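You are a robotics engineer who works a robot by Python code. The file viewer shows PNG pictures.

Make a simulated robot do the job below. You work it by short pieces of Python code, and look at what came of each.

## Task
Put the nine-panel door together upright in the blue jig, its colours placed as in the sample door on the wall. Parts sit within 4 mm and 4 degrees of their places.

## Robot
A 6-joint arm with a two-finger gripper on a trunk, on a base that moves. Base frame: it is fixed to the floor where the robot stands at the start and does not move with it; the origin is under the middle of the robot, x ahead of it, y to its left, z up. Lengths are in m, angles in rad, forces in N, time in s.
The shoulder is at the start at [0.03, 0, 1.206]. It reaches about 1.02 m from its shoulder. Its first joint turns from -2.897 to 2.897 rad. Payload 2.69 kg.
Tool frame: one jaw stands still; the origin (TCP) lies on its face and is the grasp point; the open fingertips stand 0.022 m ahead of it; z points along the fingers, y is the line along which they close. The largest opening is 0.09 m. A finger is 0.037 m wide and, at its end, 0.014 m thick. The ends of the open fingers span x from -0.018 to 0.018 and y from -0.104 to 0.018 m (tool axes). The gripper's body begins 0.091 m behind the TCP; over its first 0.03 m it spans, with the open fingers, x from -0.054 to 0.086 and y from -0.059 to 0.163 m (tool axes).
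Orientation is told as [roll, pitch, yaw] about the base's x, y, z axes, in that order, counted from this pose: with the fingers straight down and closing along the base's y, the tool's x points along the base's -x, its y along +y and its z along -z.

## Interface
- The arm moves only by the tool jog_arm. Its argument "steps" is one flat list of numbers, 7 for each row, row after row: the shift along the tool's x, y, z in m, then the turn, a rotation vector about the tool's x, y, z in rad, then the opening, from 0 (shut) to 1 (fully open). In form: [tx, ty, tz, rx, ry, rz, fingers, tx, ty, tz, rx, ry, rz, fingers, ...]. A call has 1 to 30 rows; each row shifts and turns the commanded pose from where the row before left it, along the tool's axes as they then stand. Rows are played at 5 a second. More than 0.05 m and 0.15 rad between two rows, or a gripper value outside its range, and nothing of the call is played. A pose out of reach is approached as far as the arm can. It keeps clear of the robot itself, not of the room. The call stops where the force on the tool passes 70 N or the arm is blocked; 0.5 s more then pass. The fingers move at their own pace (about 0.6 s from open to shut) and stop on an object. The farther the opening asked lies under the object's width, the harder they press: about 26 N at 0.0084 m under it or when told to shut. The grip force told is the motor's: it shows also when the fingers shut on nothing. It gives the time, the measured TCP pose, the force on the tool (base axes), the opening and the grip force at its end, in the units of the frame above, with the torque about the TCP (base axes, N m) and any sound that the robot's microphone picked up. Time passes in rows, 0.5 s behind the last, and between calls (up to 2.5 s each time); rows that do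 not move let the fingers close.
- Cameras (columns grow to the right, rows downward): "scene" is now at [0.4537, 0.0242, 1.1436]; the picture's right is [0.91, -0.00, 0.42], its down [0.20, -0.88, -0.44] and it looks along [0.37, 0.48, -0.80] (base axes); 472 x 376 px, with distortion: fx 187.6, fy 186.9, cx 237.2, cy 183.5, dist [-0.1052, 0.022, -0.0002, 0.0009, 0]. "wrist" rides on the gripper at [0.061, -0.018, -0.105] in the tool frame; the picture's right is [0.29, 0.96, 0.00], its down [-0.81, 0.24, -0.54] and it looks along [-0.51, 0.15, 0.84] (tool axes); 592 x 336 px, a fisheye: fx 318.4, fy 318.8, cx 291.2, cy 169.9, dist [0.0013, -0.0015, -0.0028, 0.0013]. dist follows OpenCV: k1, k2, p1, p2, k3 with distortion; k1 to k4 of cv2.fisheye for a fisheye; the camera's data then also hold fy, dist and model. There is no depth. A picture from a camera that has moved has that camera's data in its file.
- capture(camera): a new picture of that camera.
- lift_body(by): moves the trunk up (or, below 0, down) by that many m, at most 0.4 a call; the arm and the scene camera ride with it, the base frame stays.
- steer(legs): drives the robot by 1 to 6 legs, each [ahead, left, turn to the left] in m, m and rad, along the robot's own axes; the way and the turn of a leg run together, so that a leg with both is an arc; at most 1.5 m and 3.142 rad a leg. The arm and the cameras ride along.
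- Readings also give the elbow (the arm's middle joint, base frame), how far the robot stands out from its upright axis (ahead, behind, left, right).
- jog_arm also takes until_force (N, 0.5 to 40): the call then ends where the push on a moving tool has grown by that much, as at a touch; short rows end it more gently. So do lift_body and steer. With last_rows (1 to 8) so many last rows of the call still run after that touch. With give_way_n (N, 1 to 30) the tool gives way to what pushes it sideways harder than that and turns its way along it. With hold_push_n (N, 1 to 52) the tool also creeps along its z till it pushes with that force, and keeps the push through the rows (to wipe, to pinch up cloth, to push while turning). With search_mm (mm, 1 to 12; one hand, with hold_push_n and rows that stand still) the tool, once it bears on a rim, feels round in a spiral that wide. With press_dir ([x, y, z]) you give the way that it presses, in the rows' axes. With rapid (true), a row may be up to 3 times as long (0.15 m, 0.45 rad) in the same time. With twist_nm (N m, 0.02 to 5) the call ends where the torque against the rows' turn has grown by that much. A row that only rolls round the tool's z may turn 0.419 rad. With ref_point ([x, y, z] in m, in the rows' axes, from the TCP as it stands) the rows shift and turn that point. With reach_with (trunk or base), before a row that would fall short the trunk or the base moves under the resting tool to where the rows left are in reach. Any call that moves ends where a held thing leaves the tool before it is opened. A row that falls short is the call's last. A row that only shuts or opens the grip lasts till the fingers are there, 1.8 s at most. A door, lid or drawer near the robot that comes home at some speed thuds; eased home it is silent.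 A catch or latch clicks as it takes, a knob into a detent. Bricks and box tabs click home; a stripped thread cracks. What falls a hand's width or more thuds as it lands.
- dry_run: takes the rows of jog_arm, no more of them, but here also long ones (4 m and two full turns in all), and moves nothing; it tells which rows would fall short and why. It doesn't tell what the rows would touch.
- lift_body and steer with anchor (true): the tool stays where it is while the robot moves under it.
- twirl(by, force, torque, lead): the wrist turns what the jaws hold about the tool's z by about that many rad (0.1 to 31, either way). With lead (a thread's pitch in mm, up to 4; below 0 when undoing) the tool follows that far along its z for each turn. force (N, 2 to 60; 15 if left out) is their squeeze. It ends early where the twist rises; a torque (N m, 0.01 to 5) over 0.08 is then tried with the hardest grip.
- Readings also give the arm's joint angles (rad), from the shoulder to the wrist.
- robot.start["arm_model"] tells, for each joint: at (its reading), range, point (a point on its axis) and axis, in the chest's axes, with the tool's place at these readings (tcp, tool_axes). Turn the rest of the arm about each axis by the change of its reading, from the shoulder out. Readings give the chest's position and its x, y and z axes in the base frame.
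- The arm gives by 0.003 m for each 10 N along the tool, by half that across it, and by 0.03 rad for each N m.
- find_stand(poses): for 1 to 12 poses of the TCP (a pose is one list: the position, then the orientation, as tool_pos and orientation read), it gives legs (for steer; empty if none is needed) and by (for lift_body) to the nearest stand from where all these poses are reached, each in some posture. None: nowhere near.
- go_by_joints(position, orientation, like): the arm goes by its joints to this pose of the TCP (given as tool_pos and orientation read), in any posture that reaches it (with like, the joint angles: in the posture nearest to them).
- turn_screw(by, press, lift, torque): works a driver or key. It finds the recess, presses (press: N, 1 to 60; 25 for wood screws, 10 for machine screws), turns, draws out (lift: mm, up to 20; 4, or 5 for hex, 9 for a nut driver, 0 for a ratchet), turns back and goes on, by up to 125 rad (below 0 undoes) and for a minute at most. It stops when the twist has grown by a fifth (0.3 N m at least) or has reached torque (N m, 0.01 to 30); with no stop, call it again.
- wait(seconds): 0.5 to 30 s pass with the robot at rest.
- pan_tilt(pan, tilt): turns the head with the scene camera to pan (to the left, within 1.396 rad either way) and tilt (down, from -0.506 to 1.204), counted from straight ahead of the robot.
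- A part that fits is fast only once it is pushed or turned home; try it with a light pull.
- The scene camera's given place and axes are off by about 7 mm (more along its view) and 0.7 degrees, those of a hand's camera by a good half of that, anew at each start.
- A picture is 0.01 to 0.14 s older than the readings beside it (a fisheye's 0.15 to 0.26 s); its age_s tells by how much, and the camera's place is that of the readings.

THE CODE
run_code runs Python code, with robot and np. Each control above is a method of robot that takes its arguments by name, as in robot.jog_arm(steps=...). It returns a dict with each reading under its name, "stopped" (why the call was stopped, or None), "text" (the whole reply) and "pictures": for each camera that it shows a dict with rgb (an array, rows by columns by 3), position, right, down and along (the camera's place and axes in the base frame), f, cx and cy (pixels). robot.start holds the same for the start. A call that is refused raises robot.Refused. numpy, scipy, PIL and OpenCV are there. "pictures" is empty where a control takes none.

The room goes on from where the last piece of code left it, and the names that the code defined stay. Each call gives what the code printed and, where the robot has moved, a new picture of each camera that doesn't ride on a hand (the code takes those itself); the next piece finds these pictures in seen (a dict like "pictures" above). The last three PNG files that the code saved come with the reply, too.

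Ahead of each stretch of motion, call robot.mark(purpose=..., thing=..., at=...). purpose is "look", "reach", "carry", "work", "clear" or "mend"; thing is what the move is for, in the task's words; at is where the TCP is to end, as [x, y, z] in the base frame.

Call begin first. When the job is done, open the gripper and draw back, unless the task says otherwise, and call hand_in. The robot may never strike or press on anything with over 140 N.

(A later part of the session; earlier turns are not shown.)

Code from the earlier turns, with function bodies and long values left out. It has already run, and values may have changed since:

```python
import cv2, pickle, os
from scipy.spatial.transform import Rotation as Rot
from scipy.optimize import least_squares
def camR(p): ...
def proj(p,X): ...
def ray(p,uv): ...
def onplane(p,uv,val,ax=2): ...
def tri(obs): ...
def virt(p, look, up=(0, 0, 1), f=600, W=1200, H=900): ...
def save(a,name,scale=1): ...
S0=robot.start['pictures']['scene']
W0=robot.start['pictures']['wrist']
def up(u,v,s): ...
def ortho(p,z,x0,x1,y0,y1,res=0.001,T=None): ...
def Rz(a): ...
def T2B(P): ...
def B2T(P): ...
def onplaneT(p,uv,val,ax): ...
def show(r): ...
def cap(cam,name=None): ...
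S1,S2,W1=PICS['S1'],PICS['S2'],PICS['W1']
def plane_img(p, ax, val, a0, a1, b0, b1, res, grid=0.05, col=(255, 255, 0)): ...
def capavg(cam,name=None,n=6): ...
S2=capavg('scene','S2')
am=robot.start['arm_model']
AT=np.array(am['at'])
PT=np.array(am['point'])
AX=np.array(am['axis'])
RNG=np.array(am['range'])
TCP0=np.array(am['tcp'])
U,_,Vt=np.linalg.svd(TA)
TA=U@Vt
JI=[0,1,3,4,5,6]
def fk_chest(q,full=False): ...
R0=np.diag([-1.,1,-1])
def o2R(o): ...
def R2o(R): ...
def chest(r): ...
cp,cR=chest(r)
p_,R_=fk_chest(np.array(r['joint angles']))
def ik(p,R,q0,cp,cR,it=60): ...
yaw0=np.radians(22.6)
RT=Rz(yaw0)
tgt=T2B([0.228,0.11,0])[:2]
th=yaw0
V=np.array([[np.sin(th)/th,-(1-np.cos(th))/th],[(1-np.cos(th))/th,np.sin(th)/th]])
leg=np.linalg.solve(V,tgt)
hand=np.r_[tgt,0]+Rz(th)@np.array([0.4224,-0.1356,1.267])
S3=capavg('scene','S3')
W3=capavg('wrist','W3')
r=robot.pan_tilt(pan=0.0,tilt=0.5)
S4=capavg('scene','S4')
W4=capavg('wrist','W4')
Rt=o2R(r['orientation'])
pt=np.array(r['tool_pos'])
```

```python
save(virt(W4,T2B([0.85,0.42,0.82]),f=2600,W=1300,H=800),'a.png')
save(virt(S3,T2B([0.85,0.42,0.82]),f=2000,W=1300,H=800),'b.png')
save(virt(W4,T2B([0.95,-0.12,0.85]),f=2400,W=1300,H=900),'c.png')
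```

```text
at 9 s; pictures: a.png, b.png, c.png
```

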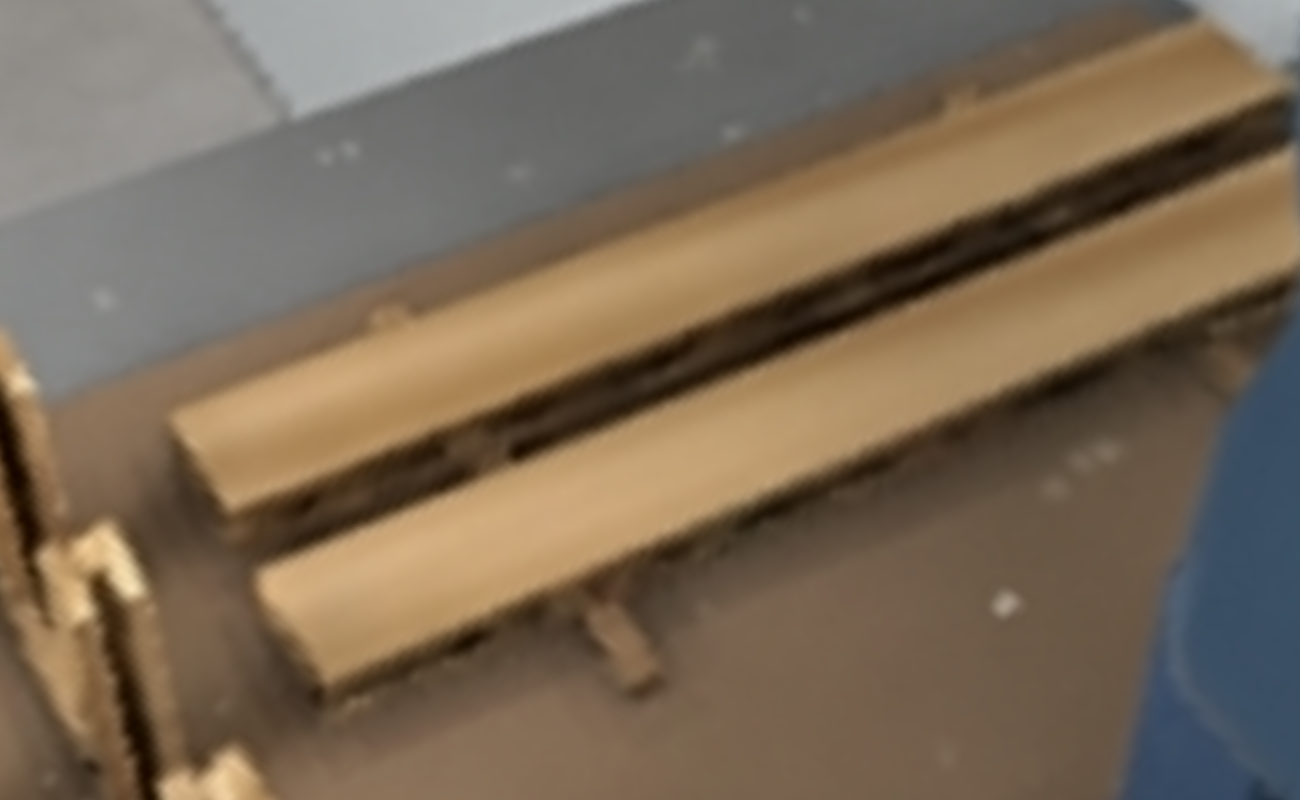

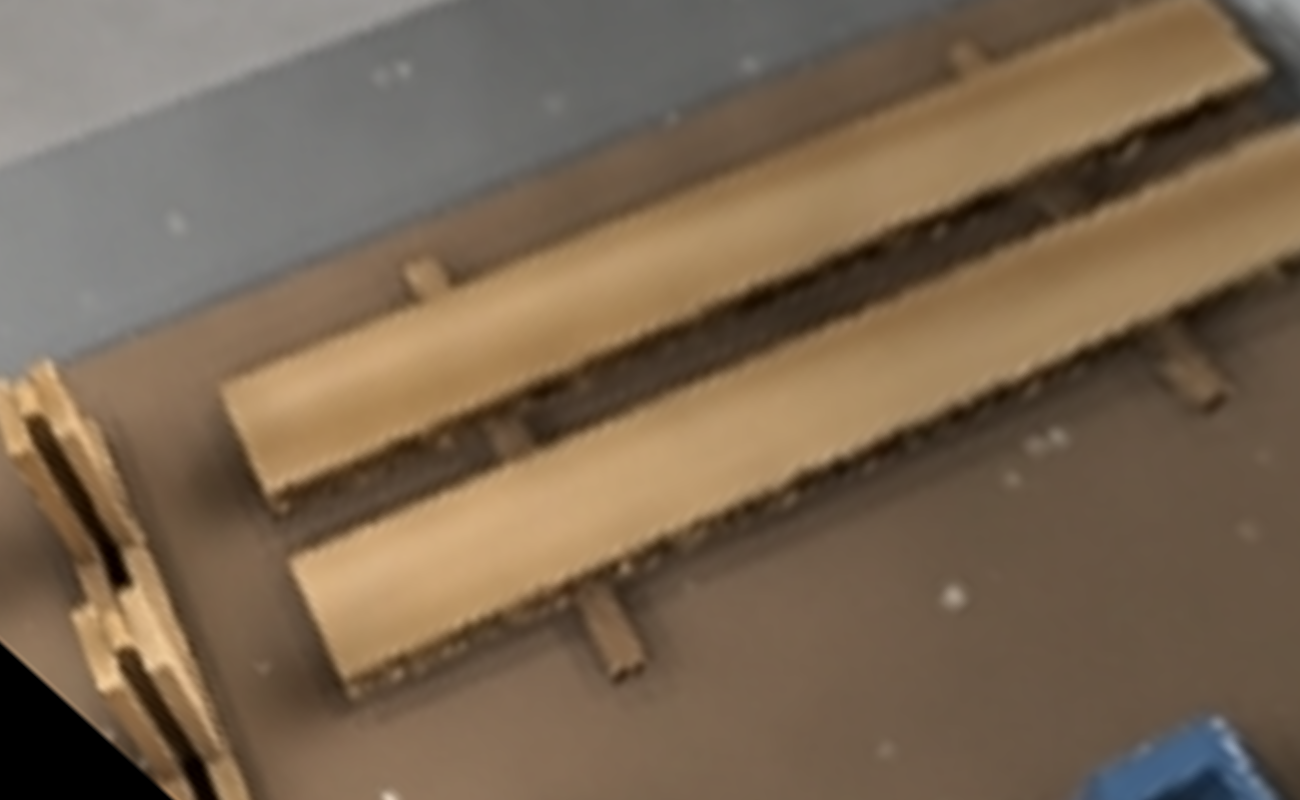

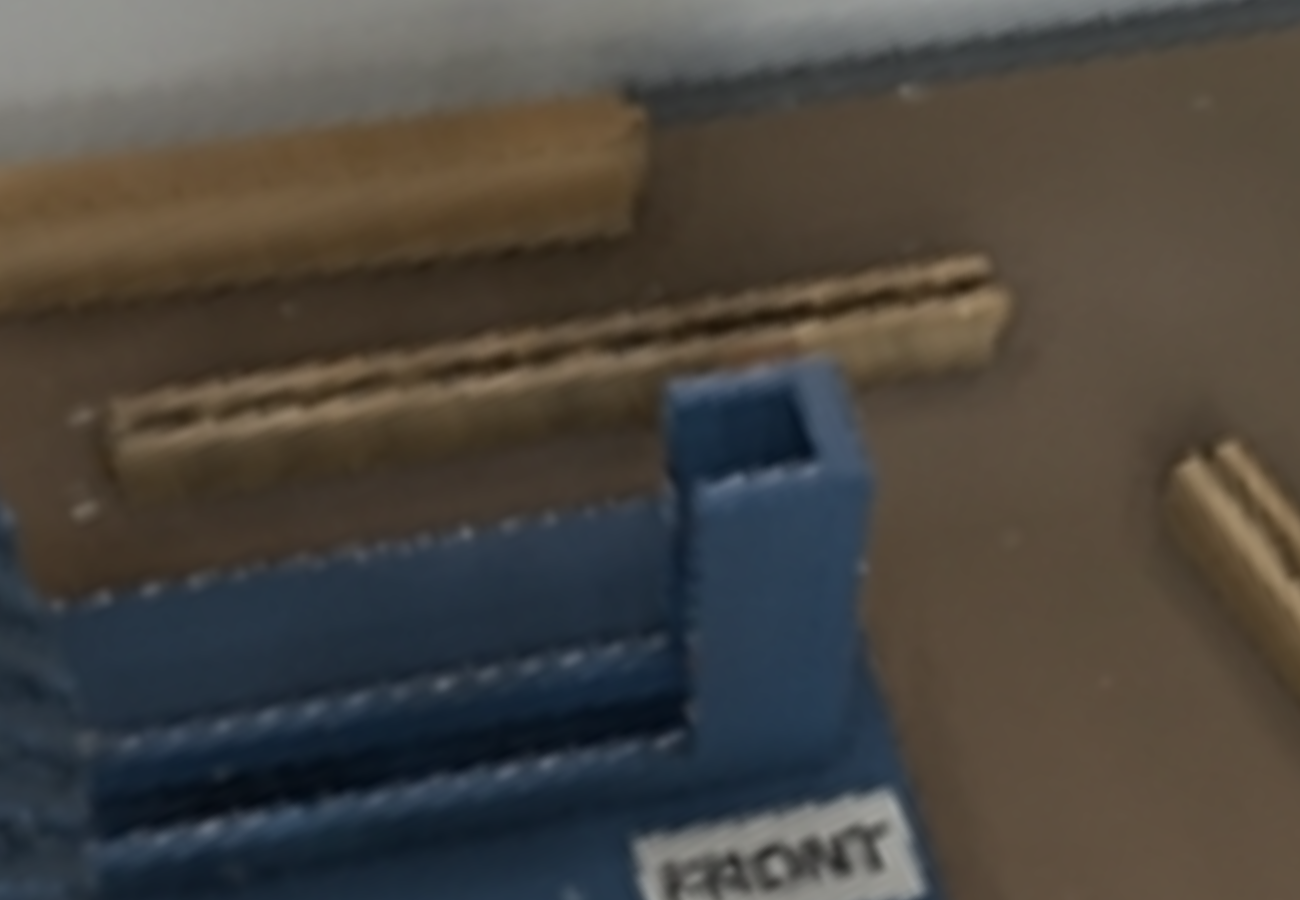

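```python
from scipy.spatial.transform import Slerp
from scipy.interpolate import CubicSpline, PchipInterpolator
LAST={'r':r}; LOG=[]
def pose(r=None):
    r=r or LAST['r']; return B2T(r['tool_pos']), RT.T@o2R(r['orientation'])
def rv(v): return Rot.from_rotvec(v).as_matrix()
def lg(R): return Rot.from_matrix(R).as_rotvec()
def rep(r,R_ref=None):
    LAST['r']=r; LOG.append({k:v for k,v in r.items() if k!='pictures'})
    p,R=pose(r)
    extra=[l for l in r['text'].split('\n') if not any(l.startswith(k) for k in ['time','tool_pos','orientation','wrist_','opening','grip_force','joint','elbow','trunk','robot x','stands','chest','head'])]
    print('t',r['time'],'P',p.round(4),'rpy°',np.degrees(R2o(R)).round(2),'F',B2T(r['wrist_force']).round(1),'M',B2T(r['wrist_torque']).round(2),'open',r['opening'],'g',r['grip_force'],'q',np.array(r['joint angles'])[JI].round(2), ('err° %s'%np.degrees(lg(R@R_ref.T)).round(2)) if R_ref is not None else '', r['stopped'] or '', extra or '')
    return r
def rows_from(poses,opens,p0=None,R0_=None):
    if p0 is None: p0,R0_=pose()
    out=[]; p,R=p0,R0_
    for (pn,Rn),o in zip(poses,opens):
        out+=list(R.T@(pn-p))+list(lg(R.T@Rn))+[float(np.clip(o,0,1))]; p,R=pn,Rn
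    return [float(x) for x in out]
def dense_path(wps,blend=0.04,n=60):
    # polyline of poses with rounded corners; returns dense list of poses
    P=[np.array(w[0],float) for w in wps]; Rs=[w[1] for w in wps]
    L=[max(np.linalg.norm(P[i+1]-P[i]),np.linalg.norm(lg(Rs[i].T@Rs[i+1]))/3,1e-6) for i in range(len(P)-1)]
    def lerp(a,b,t): return (a[0]+(b[0]-a[0])*t, a[1]@rv(lg(a[1].T@b[1])*t))
    W=list(zip(P,Rs)); out=[W[0]]; cur=W[0]
    for i in range(1,len(W)):
        if i<len(W)-1:
            b=wps[i][2] if len(wps[i])>2 else blend
            ta=min(b/L[i-1],0.5 if i>1 else 0.9); tb=min(b/L[i],0.5 if i<len(W)-2 else 0.9)
            A=lerp(W[i],W[i-1],ta); Bq=lerp(W[i],W[i+1],tb)
            out+=[lerp(cur,A,t) for t in np.linspace(0,1,n)[1:]]
            out+=[lerp(lerp(A,W[i],t),lerp(W[i],Bq,t),t) for t in np.linspace(0,1,n)[1:]]
            cur=Bq
        else: out+=[lerp(cur,W[i],t) for t in np.linspace(0,1,n)[1:]]
    return out
def timed(path,vmax=0.047,wmax=0.14,acc=0.016,v0=0.012,v1=0.008):
    d=np.array([max(np.linalg.norm(b[0]-a[0]),np.linalg.norm(lg(a[1].T@b[1]))*vmax/wmax) for a,b in zip(path[:-1],path[1:])])+1e-9
    s=np.r_[0,np.cumsum(d)]; S=s[-1]
    v=np.minimum(vmax,np.minimum(np.sqrt(v0**2+2*acc*s),np.sqrt(v1**2+2*acc*(S-s))))
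    t=np.r_[0,np.cumsum(d/((v[1:]+v[:-1])/2))]; N=max(1,int(np.ceil(t[-1])))
    out=[]
    for tt in np.linspace(0,t[-1],N+1)[1:]:
        i=min(np.searchsorted(t,tt,side='right')-1,len(path)-2); f=(tt-t[i])/(t[i+1]-t[i]); a,b=path[i],path[i+1]
        out.append((a[0]+(b[0]-a[0])*f,a[1]@rv(lg(a[1].T@b[1])*f)))
    return out
def qpath(poses,q0=None,r=None,dz=0):
    r=r or LAST['r']; cp,cR=chest(r); cp=cp+[0,0,dz]; q=np.array(r['joint angles']) if q0 is None else q0; Q=[];E=[]
    for p,R in poses:
        q,e=ik(T2B(p),RT@R,q,cp,cR); Q.append(q); E.append(e)
    return np.array(Q),np.array(E)
GRIP={'o':1.0}
def play(poses,o=None,ofrac=(0,1),ref=None,**kw):
    o0=GRIP['o']; o1=o0 if o is None else o; N=len(poses)
    fr=np.clip(((np.arange(N)+1)/N-ofrac[0])/max(ofrac[1]-ofrac[0],1e-6),0,1); opens=o0+(o1-o0)*fr
    st=rows_from(poses,opens)
    nc=int(np.ceil(N/30)); per=int(np.ceil(N/nc))
    for i in range(0,N,per):
        r=robot.jog_arm(steps=st[7*i:7*(i+per)],**kw); rep(r,poses[min(i+per,N)-1][1])
        if r['stopped']: break
    GRIP['o']=o1
    return r
def plan(wps,blend=0.04,**kw): return timed(dense_path([pose()]+list(wps),blend),**kw)
def mark(purpose,thing,p): robot.mark(purpose=purpose,thing=thing,at=[float(x) for x in T2B(p).round(4)])
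VIEWS={}
def look(name,n=5):
    p,R=pose(); hp=LAST['r']['head pan, tilt']
    for c,cam in (('S','scene'),('W','wrist')):
        v=capavg(cam,None,n); v['tp']=p; v['tR']=R; v['head']=hp; v['cam']=c; v['name']=c+name; VIEWS[c+name]=v
    return VIEWS['S'+name],VIEWS['W'+name]
RD=R0.copy()   # fingers down, closing along table Y
look('4')
mark('reach','first stile',[0.648,-0.023,1.012])
rep(robot.lift_body(by=-0.255))
robot.wait(seconds=0.5) if False else None
S,W=look('5'); save(S,'a.png',3); save(W,'b.png',2)
```

```text
t 12.5 P [ 0.6471 -0.0241  1.0133] rpy° [0.17 0.11 0.15] F [-0.1  0.4 -0.5] M [-0.02 -0.01  0.02] open 0.0901 g 0.0 q [ 0.33  0.34  2.21  0.    0.59 -0.33]
at 13 s; pictures: scene, a.png, b.png
```

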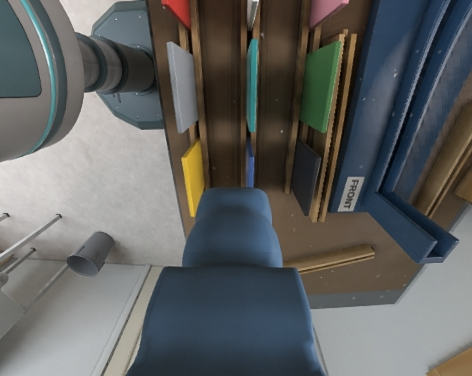

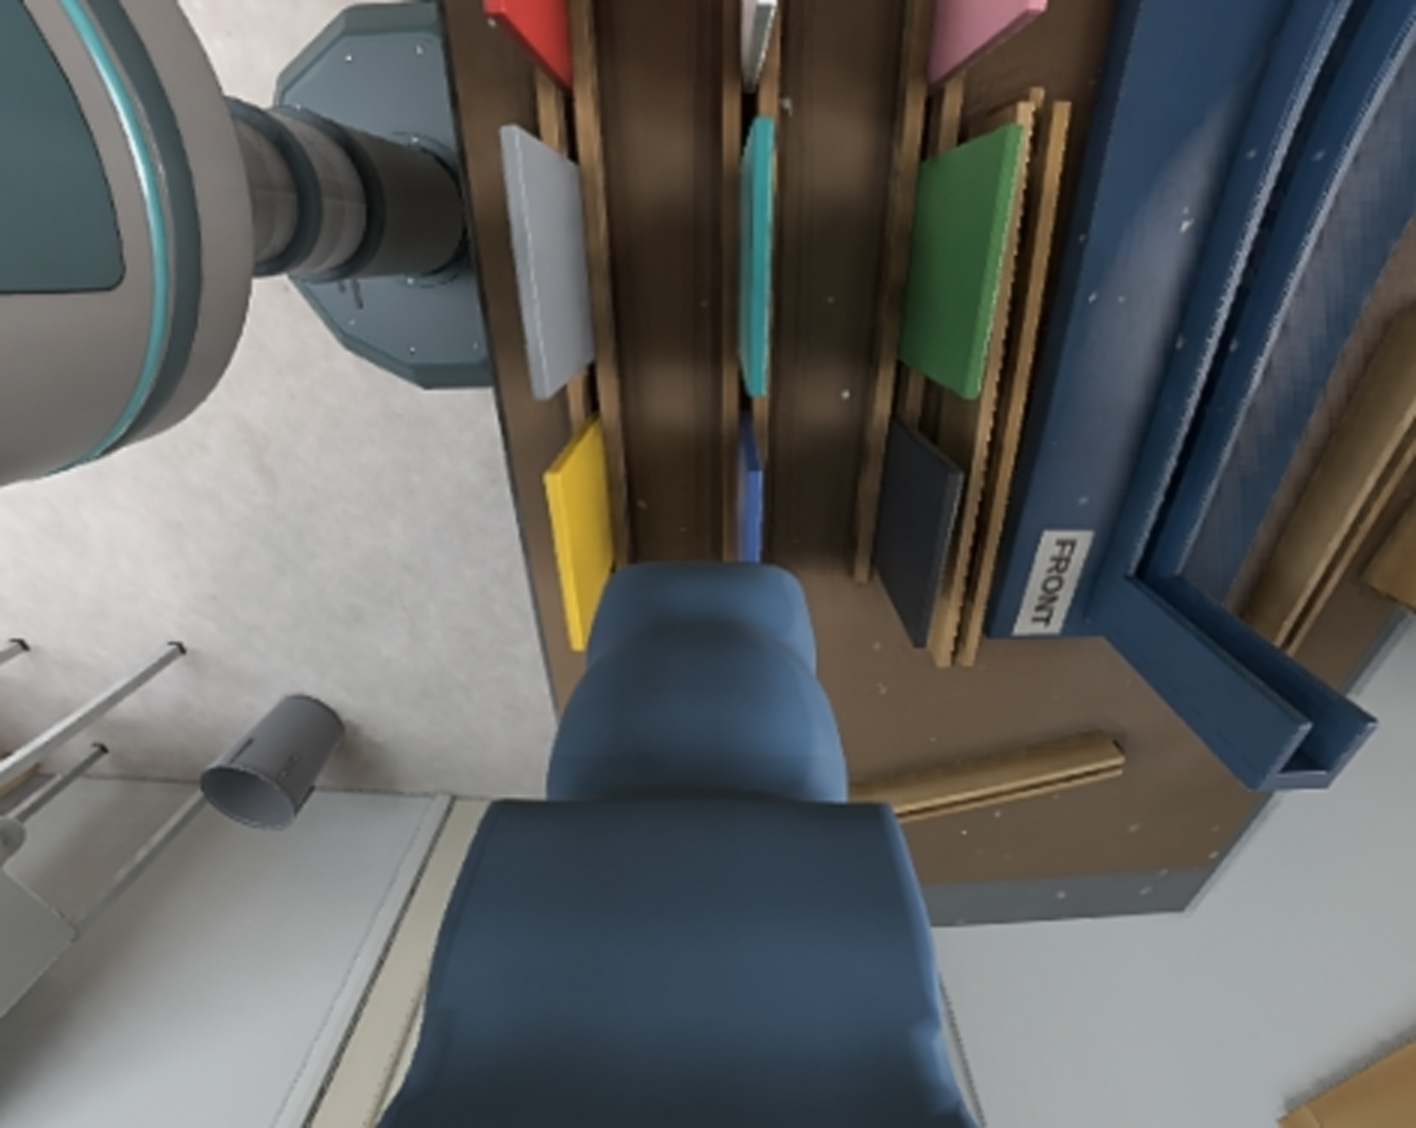

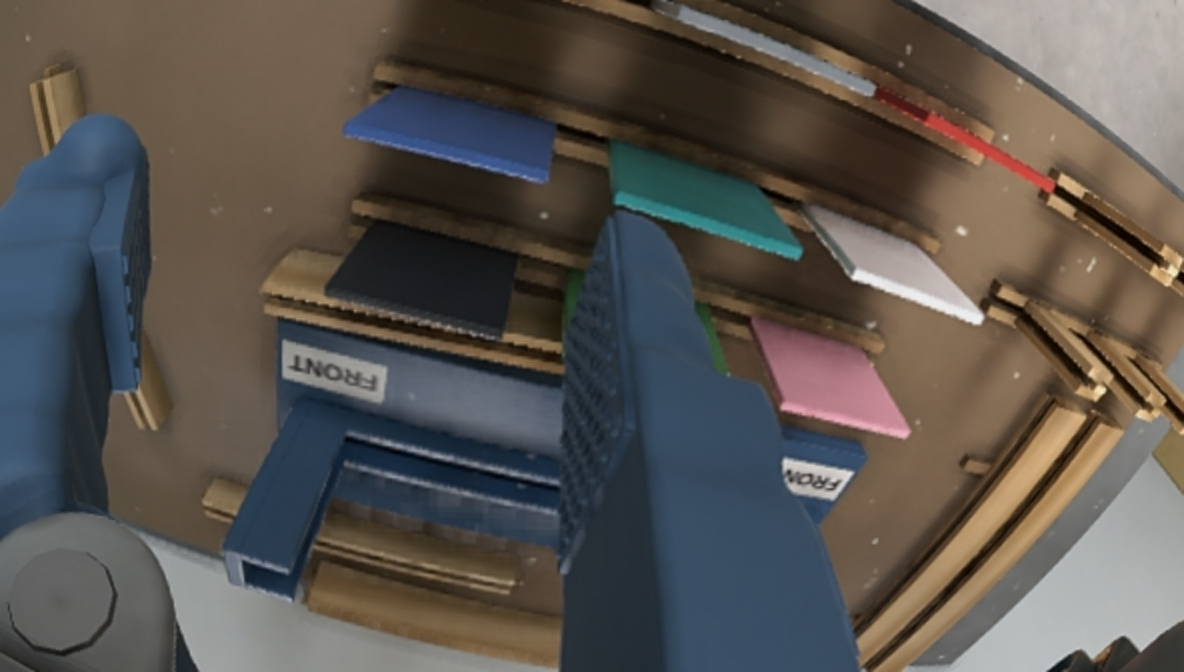

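```python
tgt=np.array([0.855,0.29,0.995])
ps=plan([(tgt,RD)]); Q,E=qpath(ps); print(len(ps),Q[-1],E.max())
mark('reach','first stile',[0.925,0.42,0.82])
play(ps,o=0.62)
S,W=look('6'); save(S,'a.png',3); save(W,'b.png',2)
```

```text
10 [-0.2903  0.7659  0.      1.4828 -0.0001  0.8929  0.2912] 5.625437224238944e-06
t 15.6 P [0.8567 0.2895 0.996 ] rpy° [-0.46  0.   -0.2 ] F [-0.1  1.   0.1] M [ 0.    0.01 -0.03] open 0.0561 g 0.1 q [-0.29  0.75  1.49 -0.01  0.89  0.3 ] err° [-0.46  0.   -0.2 ]
at 16 s; pictures: scene, a.png, b.png
```

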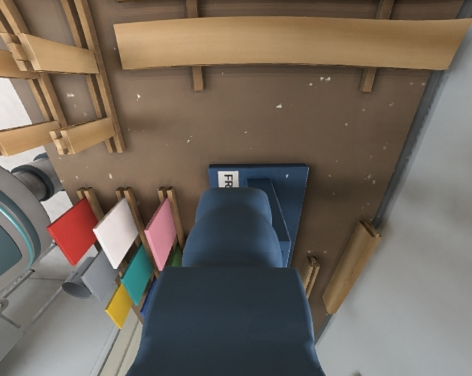

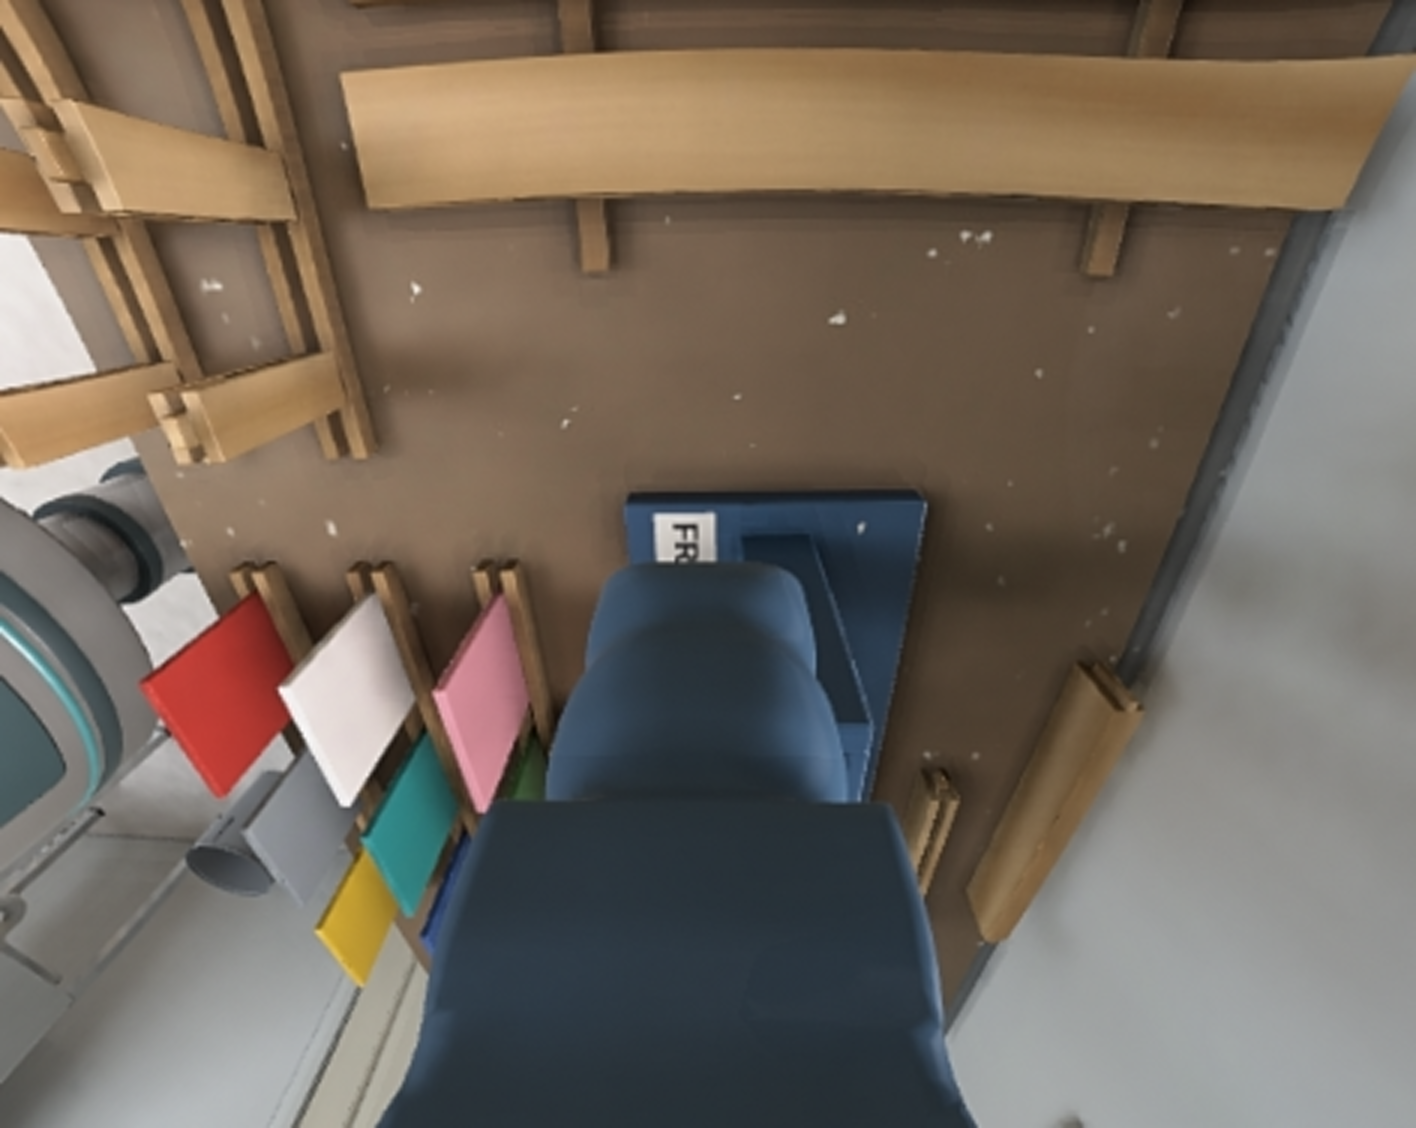

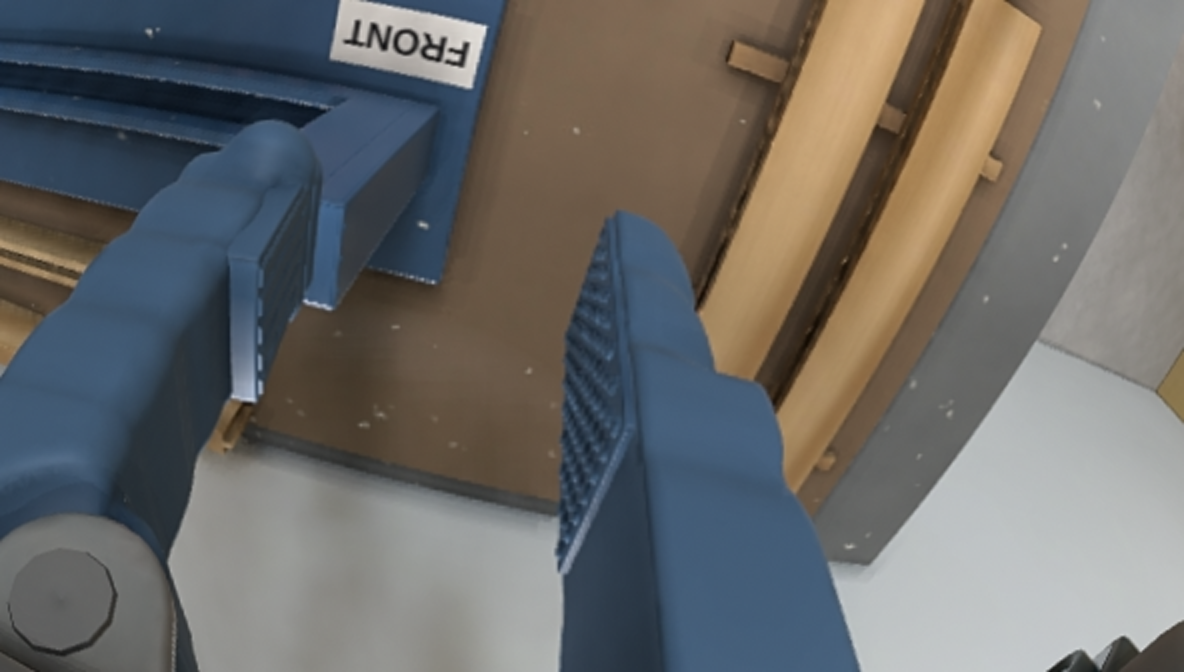

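```python
from scipy import ndimage as ndi
from scipy.sparse import lil_matrix
CAL={'S':np.zeros(6),'W':np.zeros(6)}   # cam-frame: rot(3), trans(3)
VN={}  # per view corrections
def corr(v,cal=None,vn=None):
    cal=CAL[v['cam']] if cal is None else cal
    if vn is None: vn=VN.get(v['name'],np.zeros(6))
    Rc=camR(v).T
    pos=v['position']+Rc@cal[3:6]; Rn=Rc@rv(cal[:3])
    pos=pos+vn[3:]; Rn=rv(vn[:3])@Rn
    q=dict(v); q['position']=pos; q['right'],q['down'],q['along']=Rn.T
    return q
def C(name): return corr(VIEWS[name])
def specks(v):
    g=v['rgb'].astype(float); gray=g.mean(2)
    med=ndi.median_filter(gray,9); d=gray-med
    ds=ndi.gaussian_filter(d,0.7)
    mx=(ds==ndi.maximum_filter(ds,5))&(ds>6)
    out=[]
    for y,x in zip(*np.nonzero(mx)):
        if y<7 or x<7 or y>=gray.shape[0]-7 or x>=gray.shape[1]-7: continue
        pa=g[y-6:y+7,x-6:x+7]; yy,xx=np.mgrid[-6:7,-6:7]; rr=np.hypot(yy,xx)
        ring=pa[(rr>4)&(rr<=6.2)]; 
        if ring.mean(1).std()>max(3.5,0.2*ds[y,x]): continue
        m=np.median(ring,0)
        kind='t' if (m[0]>m[2]+10 and m[0]<165 and (m[0]-m[2])<0.42*m[0]) else ('j' if m[2]>m[0]+20 else ('g' if abs(m[0]-m[2])<10 and m[0]<140 else None))
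        if kind is None: continue
        w=np.clip(d[y-6:y+7,x-6:x+7]-0.15*d[y-1:y+2,x-1:x+2].max(),0,None)*(rr<=3.6)
        out.append((x+(w*xx).sum()/w.sum(),y+(w*yy).sum()/w.sum(),ds[y,x],kind))
    return out
for nm,v in (('S3',S3),('W3',W3)):
    v['cam']=nm[0]; v['name']=nm; VIEWS[nm]=v
del VIEWS['W3']
ZT=0.797
def tracks(names,tol):
    T=[]
    for n in names:
        v=VIEWS[n]
        if 'sp' not in v: v['sp']=specks(v)
        c=corr(v)
        for (x,y,a,k) in v['sp']:
            if k=='j': continue
            D=ray(c,(x,y))[0]
            if D[2]>-0.35: continue
            P=B2T(onplane(c,(x,y),ZT)[0])
            if not(0.53<P[0]<1.125 and -0.57<P[1]<0.6): continue
            T.append((n,x,y,P,a))
    Ps=np.array([t[3][:2] for t in T])
    from scipy.cluster.hierarchy import fcluster,linkage
    lab=fcluster(linkage(Ps,'average'),tol,'distance'); out=[]
    for l in set(lab):
        m=[T[i] for i in np.nonzero(lab==l)[0]]; ns=[t[0] for t in m]
        m=[t for t in m if ns.count(t[0])==1]
        if len(m)>=2: out.append(m)
    return out
EXTRA=[]  # free 3D points: list of [(view,u,v),...]
def BA(names,tol=0.012,verbose=True,sv=(0.001,0.0004)):
    global ZT
    TR=tracks(names,tol); nV=len(names)
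    obs={n:[] for n in names}
    for i,m in enumerate(TR):
        for t in m: obs[t[0]].append((i,t[1],t[2]))
    obs={n:np.array(o).reshape(-1,3) for n,o in obs.items()}
    P0=np.array([np.mean([t[3][:2] for t in m],0) for m in TR])
    x0=np.r_[CAL['S'],CAL['W'],ZT,np.zeros(6*nV),P0.ravel()]
    def res(x,split=False):
        P=T2B(np.c_[x[13+6*nV:].reshape(-1,2),np.full(len(TR),x[12])]); out=[]
        for j,n in enumerate(names):
            v=VIEWS[n]; o=obs[n]
            if len(o)==0: out.append(np.zeros(0)); continue
            c=corr(v,x[:6] if v['cam']=='S' else x[6:12],x[13+6*j:19+6*j])
            e=(proj(c,P[o[:,0].astype(int)])-o[:,1:])/0.25
            n2=np.linalg.norm(e,axis=1,keepdims=True); 
            out.append((e if split else e*np.sqrt(np.log1p(n2**2/4)*4)/np.maximum(n2,1e-9)).ravel())
        if split: return out
        out.append(x[:6]/np.r_[[0.008]*3,0.004,0.004,0.007]); out.append(x[6:12]/np.r_[[0.005]*3,0.0025,0.0025,0.004])
        out.append((x[13:13+6*nV].reshape(-1,6)/np.r_[[sv[0]]*3,[sv[1]]*3]).ravel())
        return np.concatenate(out)
    s=least_squares(res,x0,x_scale=1e-3,max_nfev=30)
    x=s.x; CAL['S']=x[:6]; CAL['W']=x[6:12]; ZT=x[12]
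    for j,n in enumerate(names): VN[n]=x[13+6*j:19+6*j]
    sd=np.sqrt(np.diag(np.linalg.inv(s.jac.T@s.jac)))
    if verbose:
        print('S',(CAL['S']*1e3).round(1),(sd[:6]*1e3).round(1)); print('W',(CAL['W']*1e3).round(1),(sd[6:12]*1e3).round(1)); print('ZT',ZT,sd[12],len(TR))
        for n,e in zip(names,res(x,True)): print(n,len(e)//2,'med px %.2f'%(np.median(np.abs(e))*0.25 if len(e) else 0),(VN[n]*1e3).round(1))
    return x[13+6*nV:].reshape(-1,2)
names=['S3','S4','W4','S5','W5','S6','W6']
BA(names,0.014,False); BA(names,0.006,False); SP=BA(names,0.004)
```

```text
S [ 3.3 -8.6 -0.1  1.6  2.   3.4] [1.4 1.3 1.1 1.6 1.8 0.8]
W [-2.   3.   1.   0.1 -1.5  2.6] [1.5 1.5 1.2 1.8 1.5 0.9]
ZT 0.7898272154168633 0.0011970607850209573 31
S3 12 med px 0.06 [-0.1 -0.8 -0.2  0.2 -0.   0.1]
S4 5 med px 0.06 [ 0.1  0.1  0.1 -0.   0.  -0. ]
W4 18 med px 0.12 [-0.3 -0.5  0.9  0.  -0.2 -0.1]
S5 8 med px 0.09 [ 0.4  0.3 -0.3 -0.   0.1 -0.1]
W5 10 med px 0.06 [ 0.7 -0.5 -2.   0.3  0.   0.3]
S6 17 med px 0.06 [-0.3  0.1 -0.6 -0.1 -0.1  0.1]
W6 14 med px 0.07 [-0.2  1.   1.1 -0.4  0.2 -0.3]
at 16 s; pictures: none, as the robot has not moved
```

```python
def vz(name,at,f=2500,W=700,H=600,upv=(0,0,1)):
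    c=C(name) if isinstance(name,str) else name
    return virt(c,T2B(at),up=T2B(upv),f=f,W=W,H=H)
def hcat(ims):
    ims=[i['rgb'] if isinstance(i,dict) else i for i in ims]; h=max(i.shape[0] for i in ims)
    return np.hstack([np.pad(i,((0,h-i.shape[0]),(0,4),(0,0))) for i in ims])
def vcat(ims):
    ims=[i['rgb'] if isinstance(i,dict) else i for i in ims]; w=max(i.shape[1] for i in ims)
    return np.vstack([np.pad(i,((0,4),(0,w-i.shape[1]),(0,0))) for i in ims])
def sample(img,uv):
    return np.stack([ndi.map_coordinates(img[...,k],[uv[...,1],uv[...,0]],order=1,mode='nearest') for k in range(3)],-1)
def fimg(v):
    if 'fimg' not in v:
        big=cv2.resize(v['rgb'].astype(np.float32),None,fx=4,fy=4,interpolation=cv2.INTER_CUBIC); v['fimg']=big
    return v['fimg']
def find_edge(name,A,B,rng=3.0,n=None,pick=None,minc=4):
    # returns subpixel image points of strongest edge near projected segment A-B (table frame); averaged in chunks
    c=C(name); A=np.array(A,float);B=np.array(B,float)
    Lpx=np.linalg.norm(np.diff(proj(c,T2B([A,B])),axis=0))
    if not np.isfinite(Lpx) or Lpx>3000: return np.zeros((0,3))
    n=n or int(np.clip(Lpx/10,1,12)); m=8
    t=(np.arange(n*m)+.5)/(n*m); P=A+(B-A)*t[:,None]
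    uv=proj(c,T2B(P)); d=proj(c,T2B(P+(B-A)*1e-3))-uv; d/=np.linalg.norm(d,axis=1)[:,None]+1e-12; N=np.c_[-d[:,1],d[:,0]]
    s=np.arange(-rng-1,rng+1.01,0.125); G=uv[:,None]+N[:,None]*s[None,:,None]
    I=sample(fimg(VIEWS[name]),(G+.5)*4-.5).reshape(n,m,len(s),3).mean(1)
    g=ndi.gaussian_filter1d(I,3,axis=1,order=1)*8; mag=np.linalg.norm(g,axis=2)/1.732
    if pick is not None: mag=np.clip(g@(np.array(pick)/np.linalg.norm(pick)),0,None)/1.732
    H,W=c['rgb'].shape[:2]; out=[]
    for i in range(n):
        ui=uv[i*m:(i+1)*m]
        if ui.min()<2 or ui[:,0].max()>W-3 or ui[:,1].max()>H-3: continue
        mm=mag[i].copy(); k=8+np.argmax(mm[8:-8])
        if k<=8 or k>=len(s)-9 or mm[k]<minc: continue
        off=s[k]+0.125*0.5*(mm[k-1]-mm[k+1])/(mm[k-1]-2*mm[k]+mm[k+1]-1e-9)
        Pm=P[i*m:(i+1)*m].mean(0); u=proj(c,T2B(Pm))[0]; out.append([*(u+N[i*m+m//2]*off),mm[k]])
    return np.array(out).reshape(-1,3)
def edge_res(c,pts,A,B):
    D=ray(c,pts[:,:2]); A=T2B(A)-c['position']; B=T2B(B)-c['position']; nn=np.cross(A,B); nn/=np.linalg.norm(nn)
    return (D@nn)*c['f']
def fit(segfun,p0,sig,rngs=(4,2.5,1.5),verbose=True):
    keys=list(p0); x0=np.array([p0[k] for k in keys],float); sg=np.array([sig.get(k,0.005) if isinstance(sig,dict) else sig for k in keys]); x=x0.copy()
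    for rng in rngs:
        segs=segfun(dict(zip(keys,x))); data=[]
        for i,sg_ in enumerate(segs):
            for nme in sg_[2]:
                pts=find_edge(nme,sg_[0],sg_[1],rng,pick=sg_[3] if len(sg_)>3 else None)
                if len(pts): data.append((i,nme,C(nme),pts))
        def res(x):
            S=segfun(dict(zip(keys,x))); e=[edge_res(c,pts,S[i][0],S[i][1])/0.3/np.sqrt(max(1,len(pts)/3)) for i,_,c,pts in data]
            e=np.concatenate(e) if e else np.zeros(0)
            return np.r_[np.sign(e)*np.sqrt(4*np.log1p(e**2/4)),(x-x0)/sg]
        s=least_squares(res,x,x_scale=1e-3); x=s.x
    sd=np.sqrt(np.diag(np.linalg.inv(s.jac.T@s.jac))); P=dict(zip(keys,x))
    if verbose:
        print('  '.join('%s=%.4f(%.1f)'%(k,v,e*1e3) for k,v,e in zip(keys,x,sd)))
        if verbose>1:
            S=segfun(P); print(' | '.join('%d%s:%.1f/%d'%(i,nme,np.median(edge_res(c,pts,S[i][0],S[i][1])),len(pts)) for i,nme,c,pts in data))
    return P
def draw(q,segs,col=(0,255,0),alpha=0.55):
    im=q['rgb'].copy()
    for sg in segs:
        A,B=np.array(sg[0],float),np.array(sg[1],float); uv=proj(q,T2B(A+(B-A)*np.linspace(0,1,12)[:,None]))
        if np.abs(uv).max()>9000: continue
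        cv2.polylines(im,[np.round(uv*16).astype(np.int32)],False,col,1,cv2.LINE_AA,4)
    q=dict(q); q['rgb']=cv2.addWeighted(im,alpha,q['rgb'],1-alpha,0); return q
def box(lo,hi,R=None,o=None):
    import itertools
    c=[np.array(p,float) for p in itertools.product(*zip(lo,hi))]
    if R is not None: c=[R@p for p in c]
    if o is not None: c=[p+o for p in c]
    return [(c[i],c[j]) for i in range(8) for j in range(i+1,8) if bin(i^j).count('1')==1]
def stile_segs(p):
    out=[]
    for k,vs in (('a',['S6','W6','W5','W4','S3']),('b',['W6','W5','W4','S3'])):
        y=lambda x,s:p['y'+k]+s*p['w']/2+(x-0.915)*p['r'+k]
        x0,x1=p['x'+k]-p['L']/2,p['x'+k]+p['L']/2
        for s in(-1,1):
            out.append(([0.74,y(.74,s),p['z']],[0.90,y(.90,s),p['z']],vs))
            out.append(([0.90,y(.9,s),p['z']],[1.09,y(1.09,s),p['z']],[v for v in vs if v not in('W6',)]))
        out.append(([x0,y(x0,-.8),p['z']],[x0,y(x0,.8),p['z']],vs))
        out.append(([x1,y(x1,-.8),p['z']],[x1,y(x1,.8),p['z']],[v for v in vs if v[0]=='S']))
    return out
ST=fit(stile_segs,dict(ya=0.395,yb=0.464,w=0.044,ra=0,rb=0,xa=0.914,xb=0.914,L=0.385,z=0.82),0.01,verbose=2)
save(hcat([draw(vz(n,[0.8,0.42,0.82],f=f,upv=(1,0,0)),stile_segs(ST)) for n,f in(('S6',700),('W6',1000))]),'a.png')
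save(hcat([plane_img(C(n),2,0.935,0.85,0.95,0.15,0.26,0.00025,0.01) for n in ['S3','W6','S6']]),'b.png')
save(hcat([plane_img(C(n),2,0.935,0.85,0.95,-0.17,-0.06,0.00025,0.01) for n in ['S4','W4','S5']]),'c.png')
```

```text
ya=0.3963(0.1)  yb=0.4652(0.2)  w=0.0448(0.1)  ra=0.0053(1.0)  rb=0.0043(1.6)  xa=0.9146(0.3)  xb=0.9150(0.4)  L=0.3836(0.5)  z=0.8184(0.2)
0S6:-0.1/12 | 0W6:-0.1/9 | 0W5:0.1/8 | 0W4:0.0/6 | 0S3:0.1/6 | 1S6:-0.1/12 | 1W5:0.1/5 | 1W4:0.0/5 | 1S3:0.1/5 | 2S6:0.3/12 | 2W6:-0.0/11 | 2W5:-0.1/8 | 2W4:-0.3/6 | 2S3:0.1/6 | 3S6:0.2/12 | 3W5:0.0/6 | 3W4:-0.2/6 | 3S3:0.0/5 | 4S6:0.2/3 | 4W5:-0.3/1 | 4W4:-0.6/1 | 4S3:-0.1/1 | 5S6:-0.0/3 | 5S3:-0.0/1 | 6W6:-0.1/12 | 6W5:0.1/8 | 6W4:0.0/6 | 6S3:0.2/6 | 7W5:0.1/6 | 7W4:0.1/6 | 7S3:0.2/5 | 8W6:-0.1/12 | 8W5:0.0/7 | 8W4:-0.1/6 | 8S3:0.2/6 | 9W5:-0.2/6 | 9W4:-0.2/6 | 9S3:0.0/5 | 10W6:-0.2/1 | 10W5:0.1/1 | 10W4:0.2/1 | 10S3:0.1/1 | 11S3:-0.0/1
at 16 s; pictures: a.png, b.png, c.png
```

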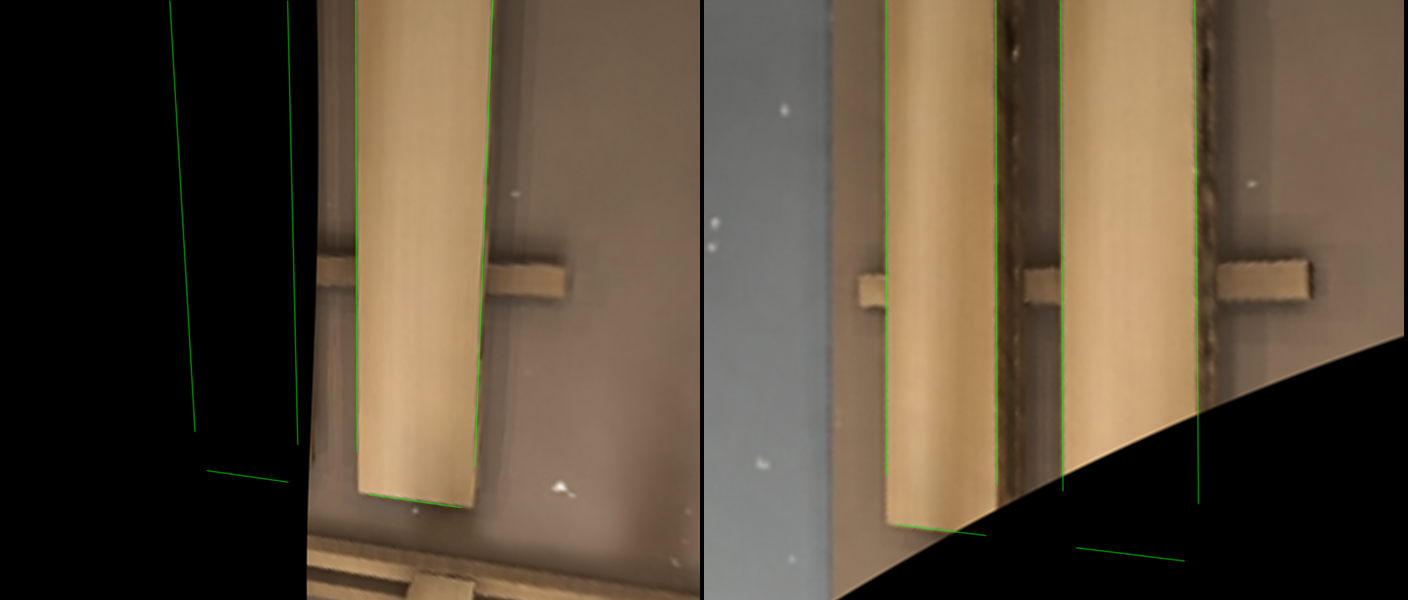

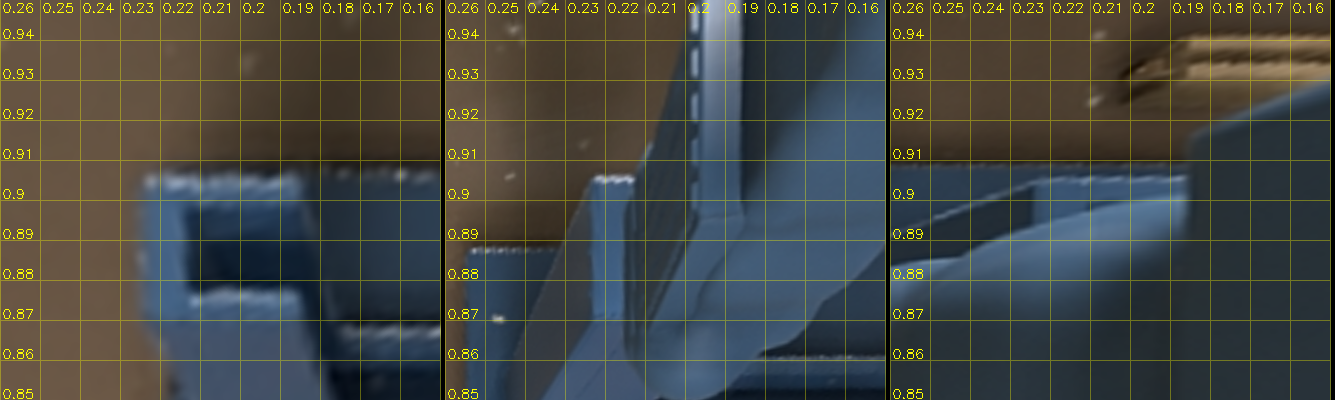

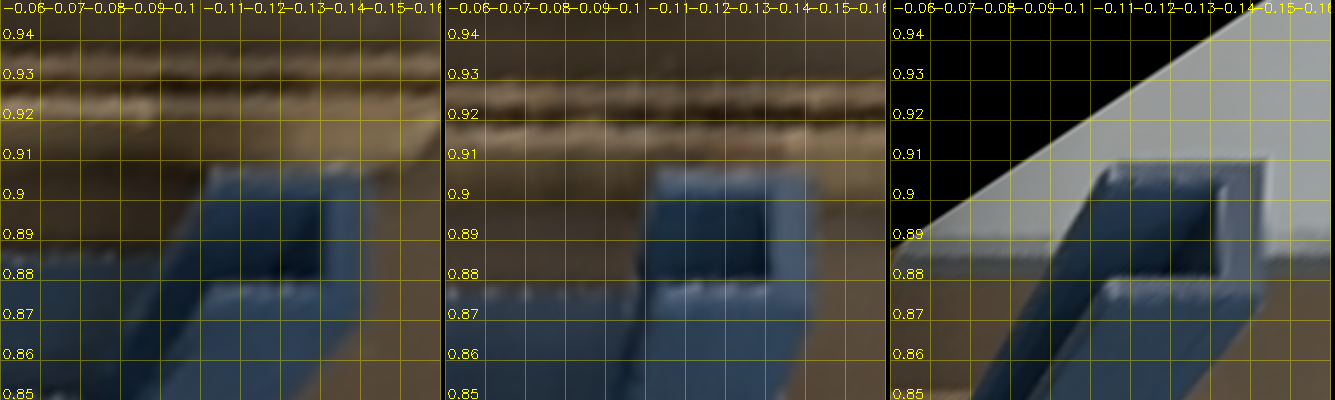

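```python
def tool2T(v,P): return v['tp']+np.asarray(P,float)@v['tR'].T
def intool(v,uv,val,ax):
    c=corr(v); D=B2T(ray(c,uv))@v['tR']; o=(B2T(c['position'])-v['tp'])@v['tR']; t=(val-o[ax])/D[:,ax]; return o+D*t[:,None]
for n in ['W5','W6']:
    v=VIEWS[n]; print(n,'cam in tool',(B2T(corr(v)['position'])-v['tp'])@v['tR'])
    print('fixed tip',intool(v,[up(616,213,2),up(630,425,2),up(622,430,2)],0.016,0))
    print('fixed far',intool(v,[up(562,572,2),up(565,350,2)],-0.016,0))
print('moving tip open',intool(VIEWS['W5'],[up(100,115,2),up(135,172,2),up(140,388,2)],0.012,0))
print('moving tip .056',intool(VIEWS['W6'],[up(272,120,2),up(305,186,2),up(260,262,2),up(262,398,2)],0.012,0))
v=VIEWS['S6']; print('S cam in tool',(B2T(corr(v)['position'])-v['tp'])@v['tR'])
print(intool(v,[up(699,564,3),up(590,620,3),up(812,620,3)],0.008,1),intool(v,[up(495,801,3),up(890,803,3)],0.026,1))
v=VIEWS['W6']
segs=[(tool2T(v,a),tool2T(v,b)) for a,b in box([-.018,0,-.022],[.018,.014,.022])]
save(draw(vz('W6',tool2T(v,[0,-0.02,0]),f=1100,W=1100,H=900,upv=(0,0,1)),segs),'a.png')
```

```text
W5 cam in tool [ 0.06   -0.0182 -0.1027]
fixed tip [[ 0.016   0.0021  0.021 ]
 [ 0.016   0.0006 -0.0466]
 [ 0.016  -0.0004 -0.0478]]
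fixed far [[-0.016   0.0013 -0.0446]
 [-0.016   0.0004  0.0153]]
W6 cam in tool [ 0.0616 -0.0188 -0.1017]
fixed tip [[ 0.016   0.003   0.028 ]
 [ 0.016   0.0011 -0.0431]
 [ 0.016   0.     -0.0444]]
fixed far [[-0.016   0.0015 -0.042 ]
 [-0.016   0.0009  0.0197]]
moving tip open [[ 0.012  -0.1215  0.02  ]
 [ 0.012  -0.0909 -0.0056]
 [ 0.012  -0.0543 -0.0569]]
moving tip .056 [[ 0.012  -0.0841  0.0455]
 [ 0.012  -0.0598  0.0102]
 [ 0.012  -0.0546 -0.0212]
 [ 0.012  -0.0416 -0.0495]]
S cam in tool [-0.001   0.0617 -0.0625]
[[ 0.0025  0.008   0.0321]
 [ 0.02    0.008   0.0133]
 [-0.0166  0.008   0.0133]] [[ 0.0157  0.026  -0.0357]
 [-0.0138  0.026  -0.0357]]
at 16 s; pictures: a.png
```

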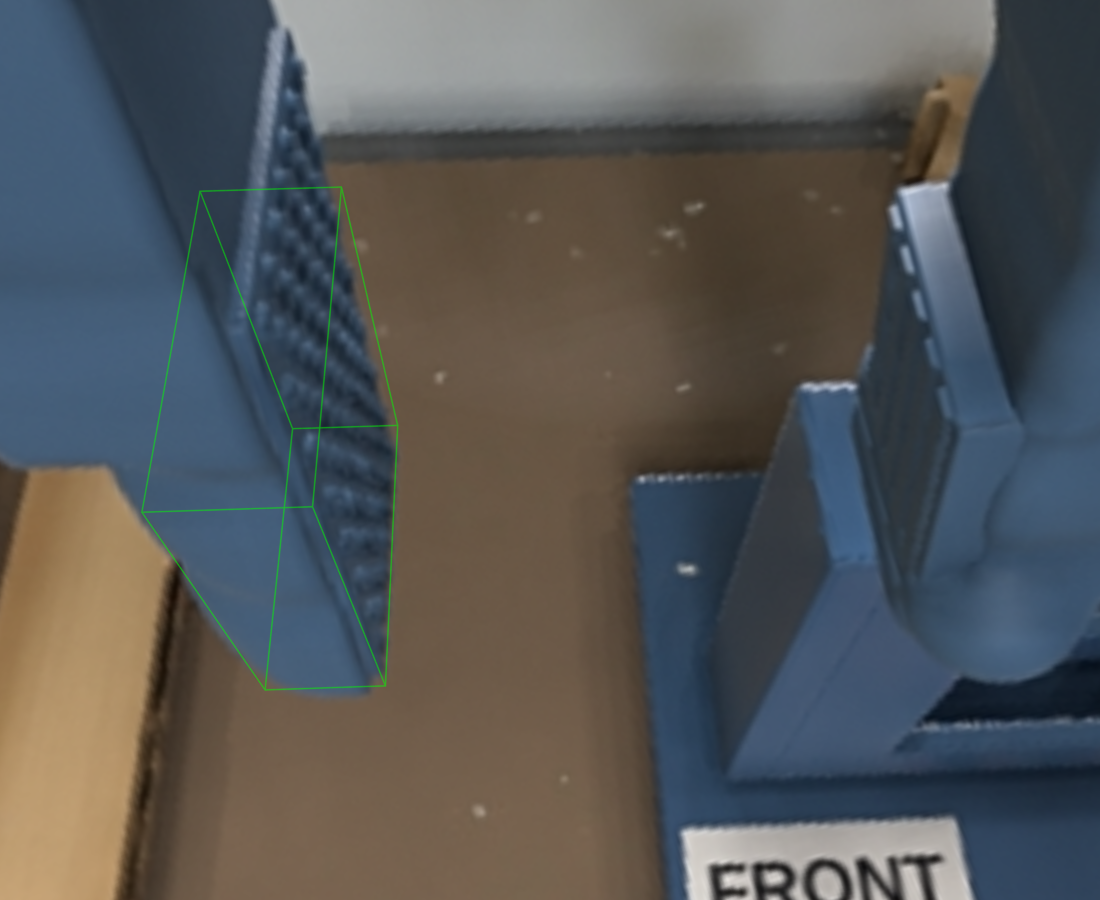

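```python
Rg=Rz(0.005)@RD
tgt=np.array([0.922,0.4225,0.856])
ps=plan([(np.array([0.915,0.41,0.93]),Rg),(tgt,Rg)],blend=0.06); Q,E=qpath(ps); print(len(ps),Q[-1],E.max())
mark('reach','left stile',[0.922,0.42,0.818])
play(ps,o=0.68)
S,W=look('7'); save(S,'a.png',3); save(W,'b.png',2)
```

```text
7 [-0.4364  1.2515  0.      0.8808  0.001   1.0076  0.4318] 7.2419990897856746e-06
t 17.6 P [0.9208 0.4236 0.8555] rpy° [ 0.4  -0.11  0.15] F [-0.7 -0.1 -0.8] M [0.01 0.04 0.04] open 0.0613 g 0.1 q [-0.44  1.23  0.92  0.01  0.98  0.43] err° [ 0.4  -0.11 -0.14]
at 18 s; pictures: scene, a.png, b.png
```

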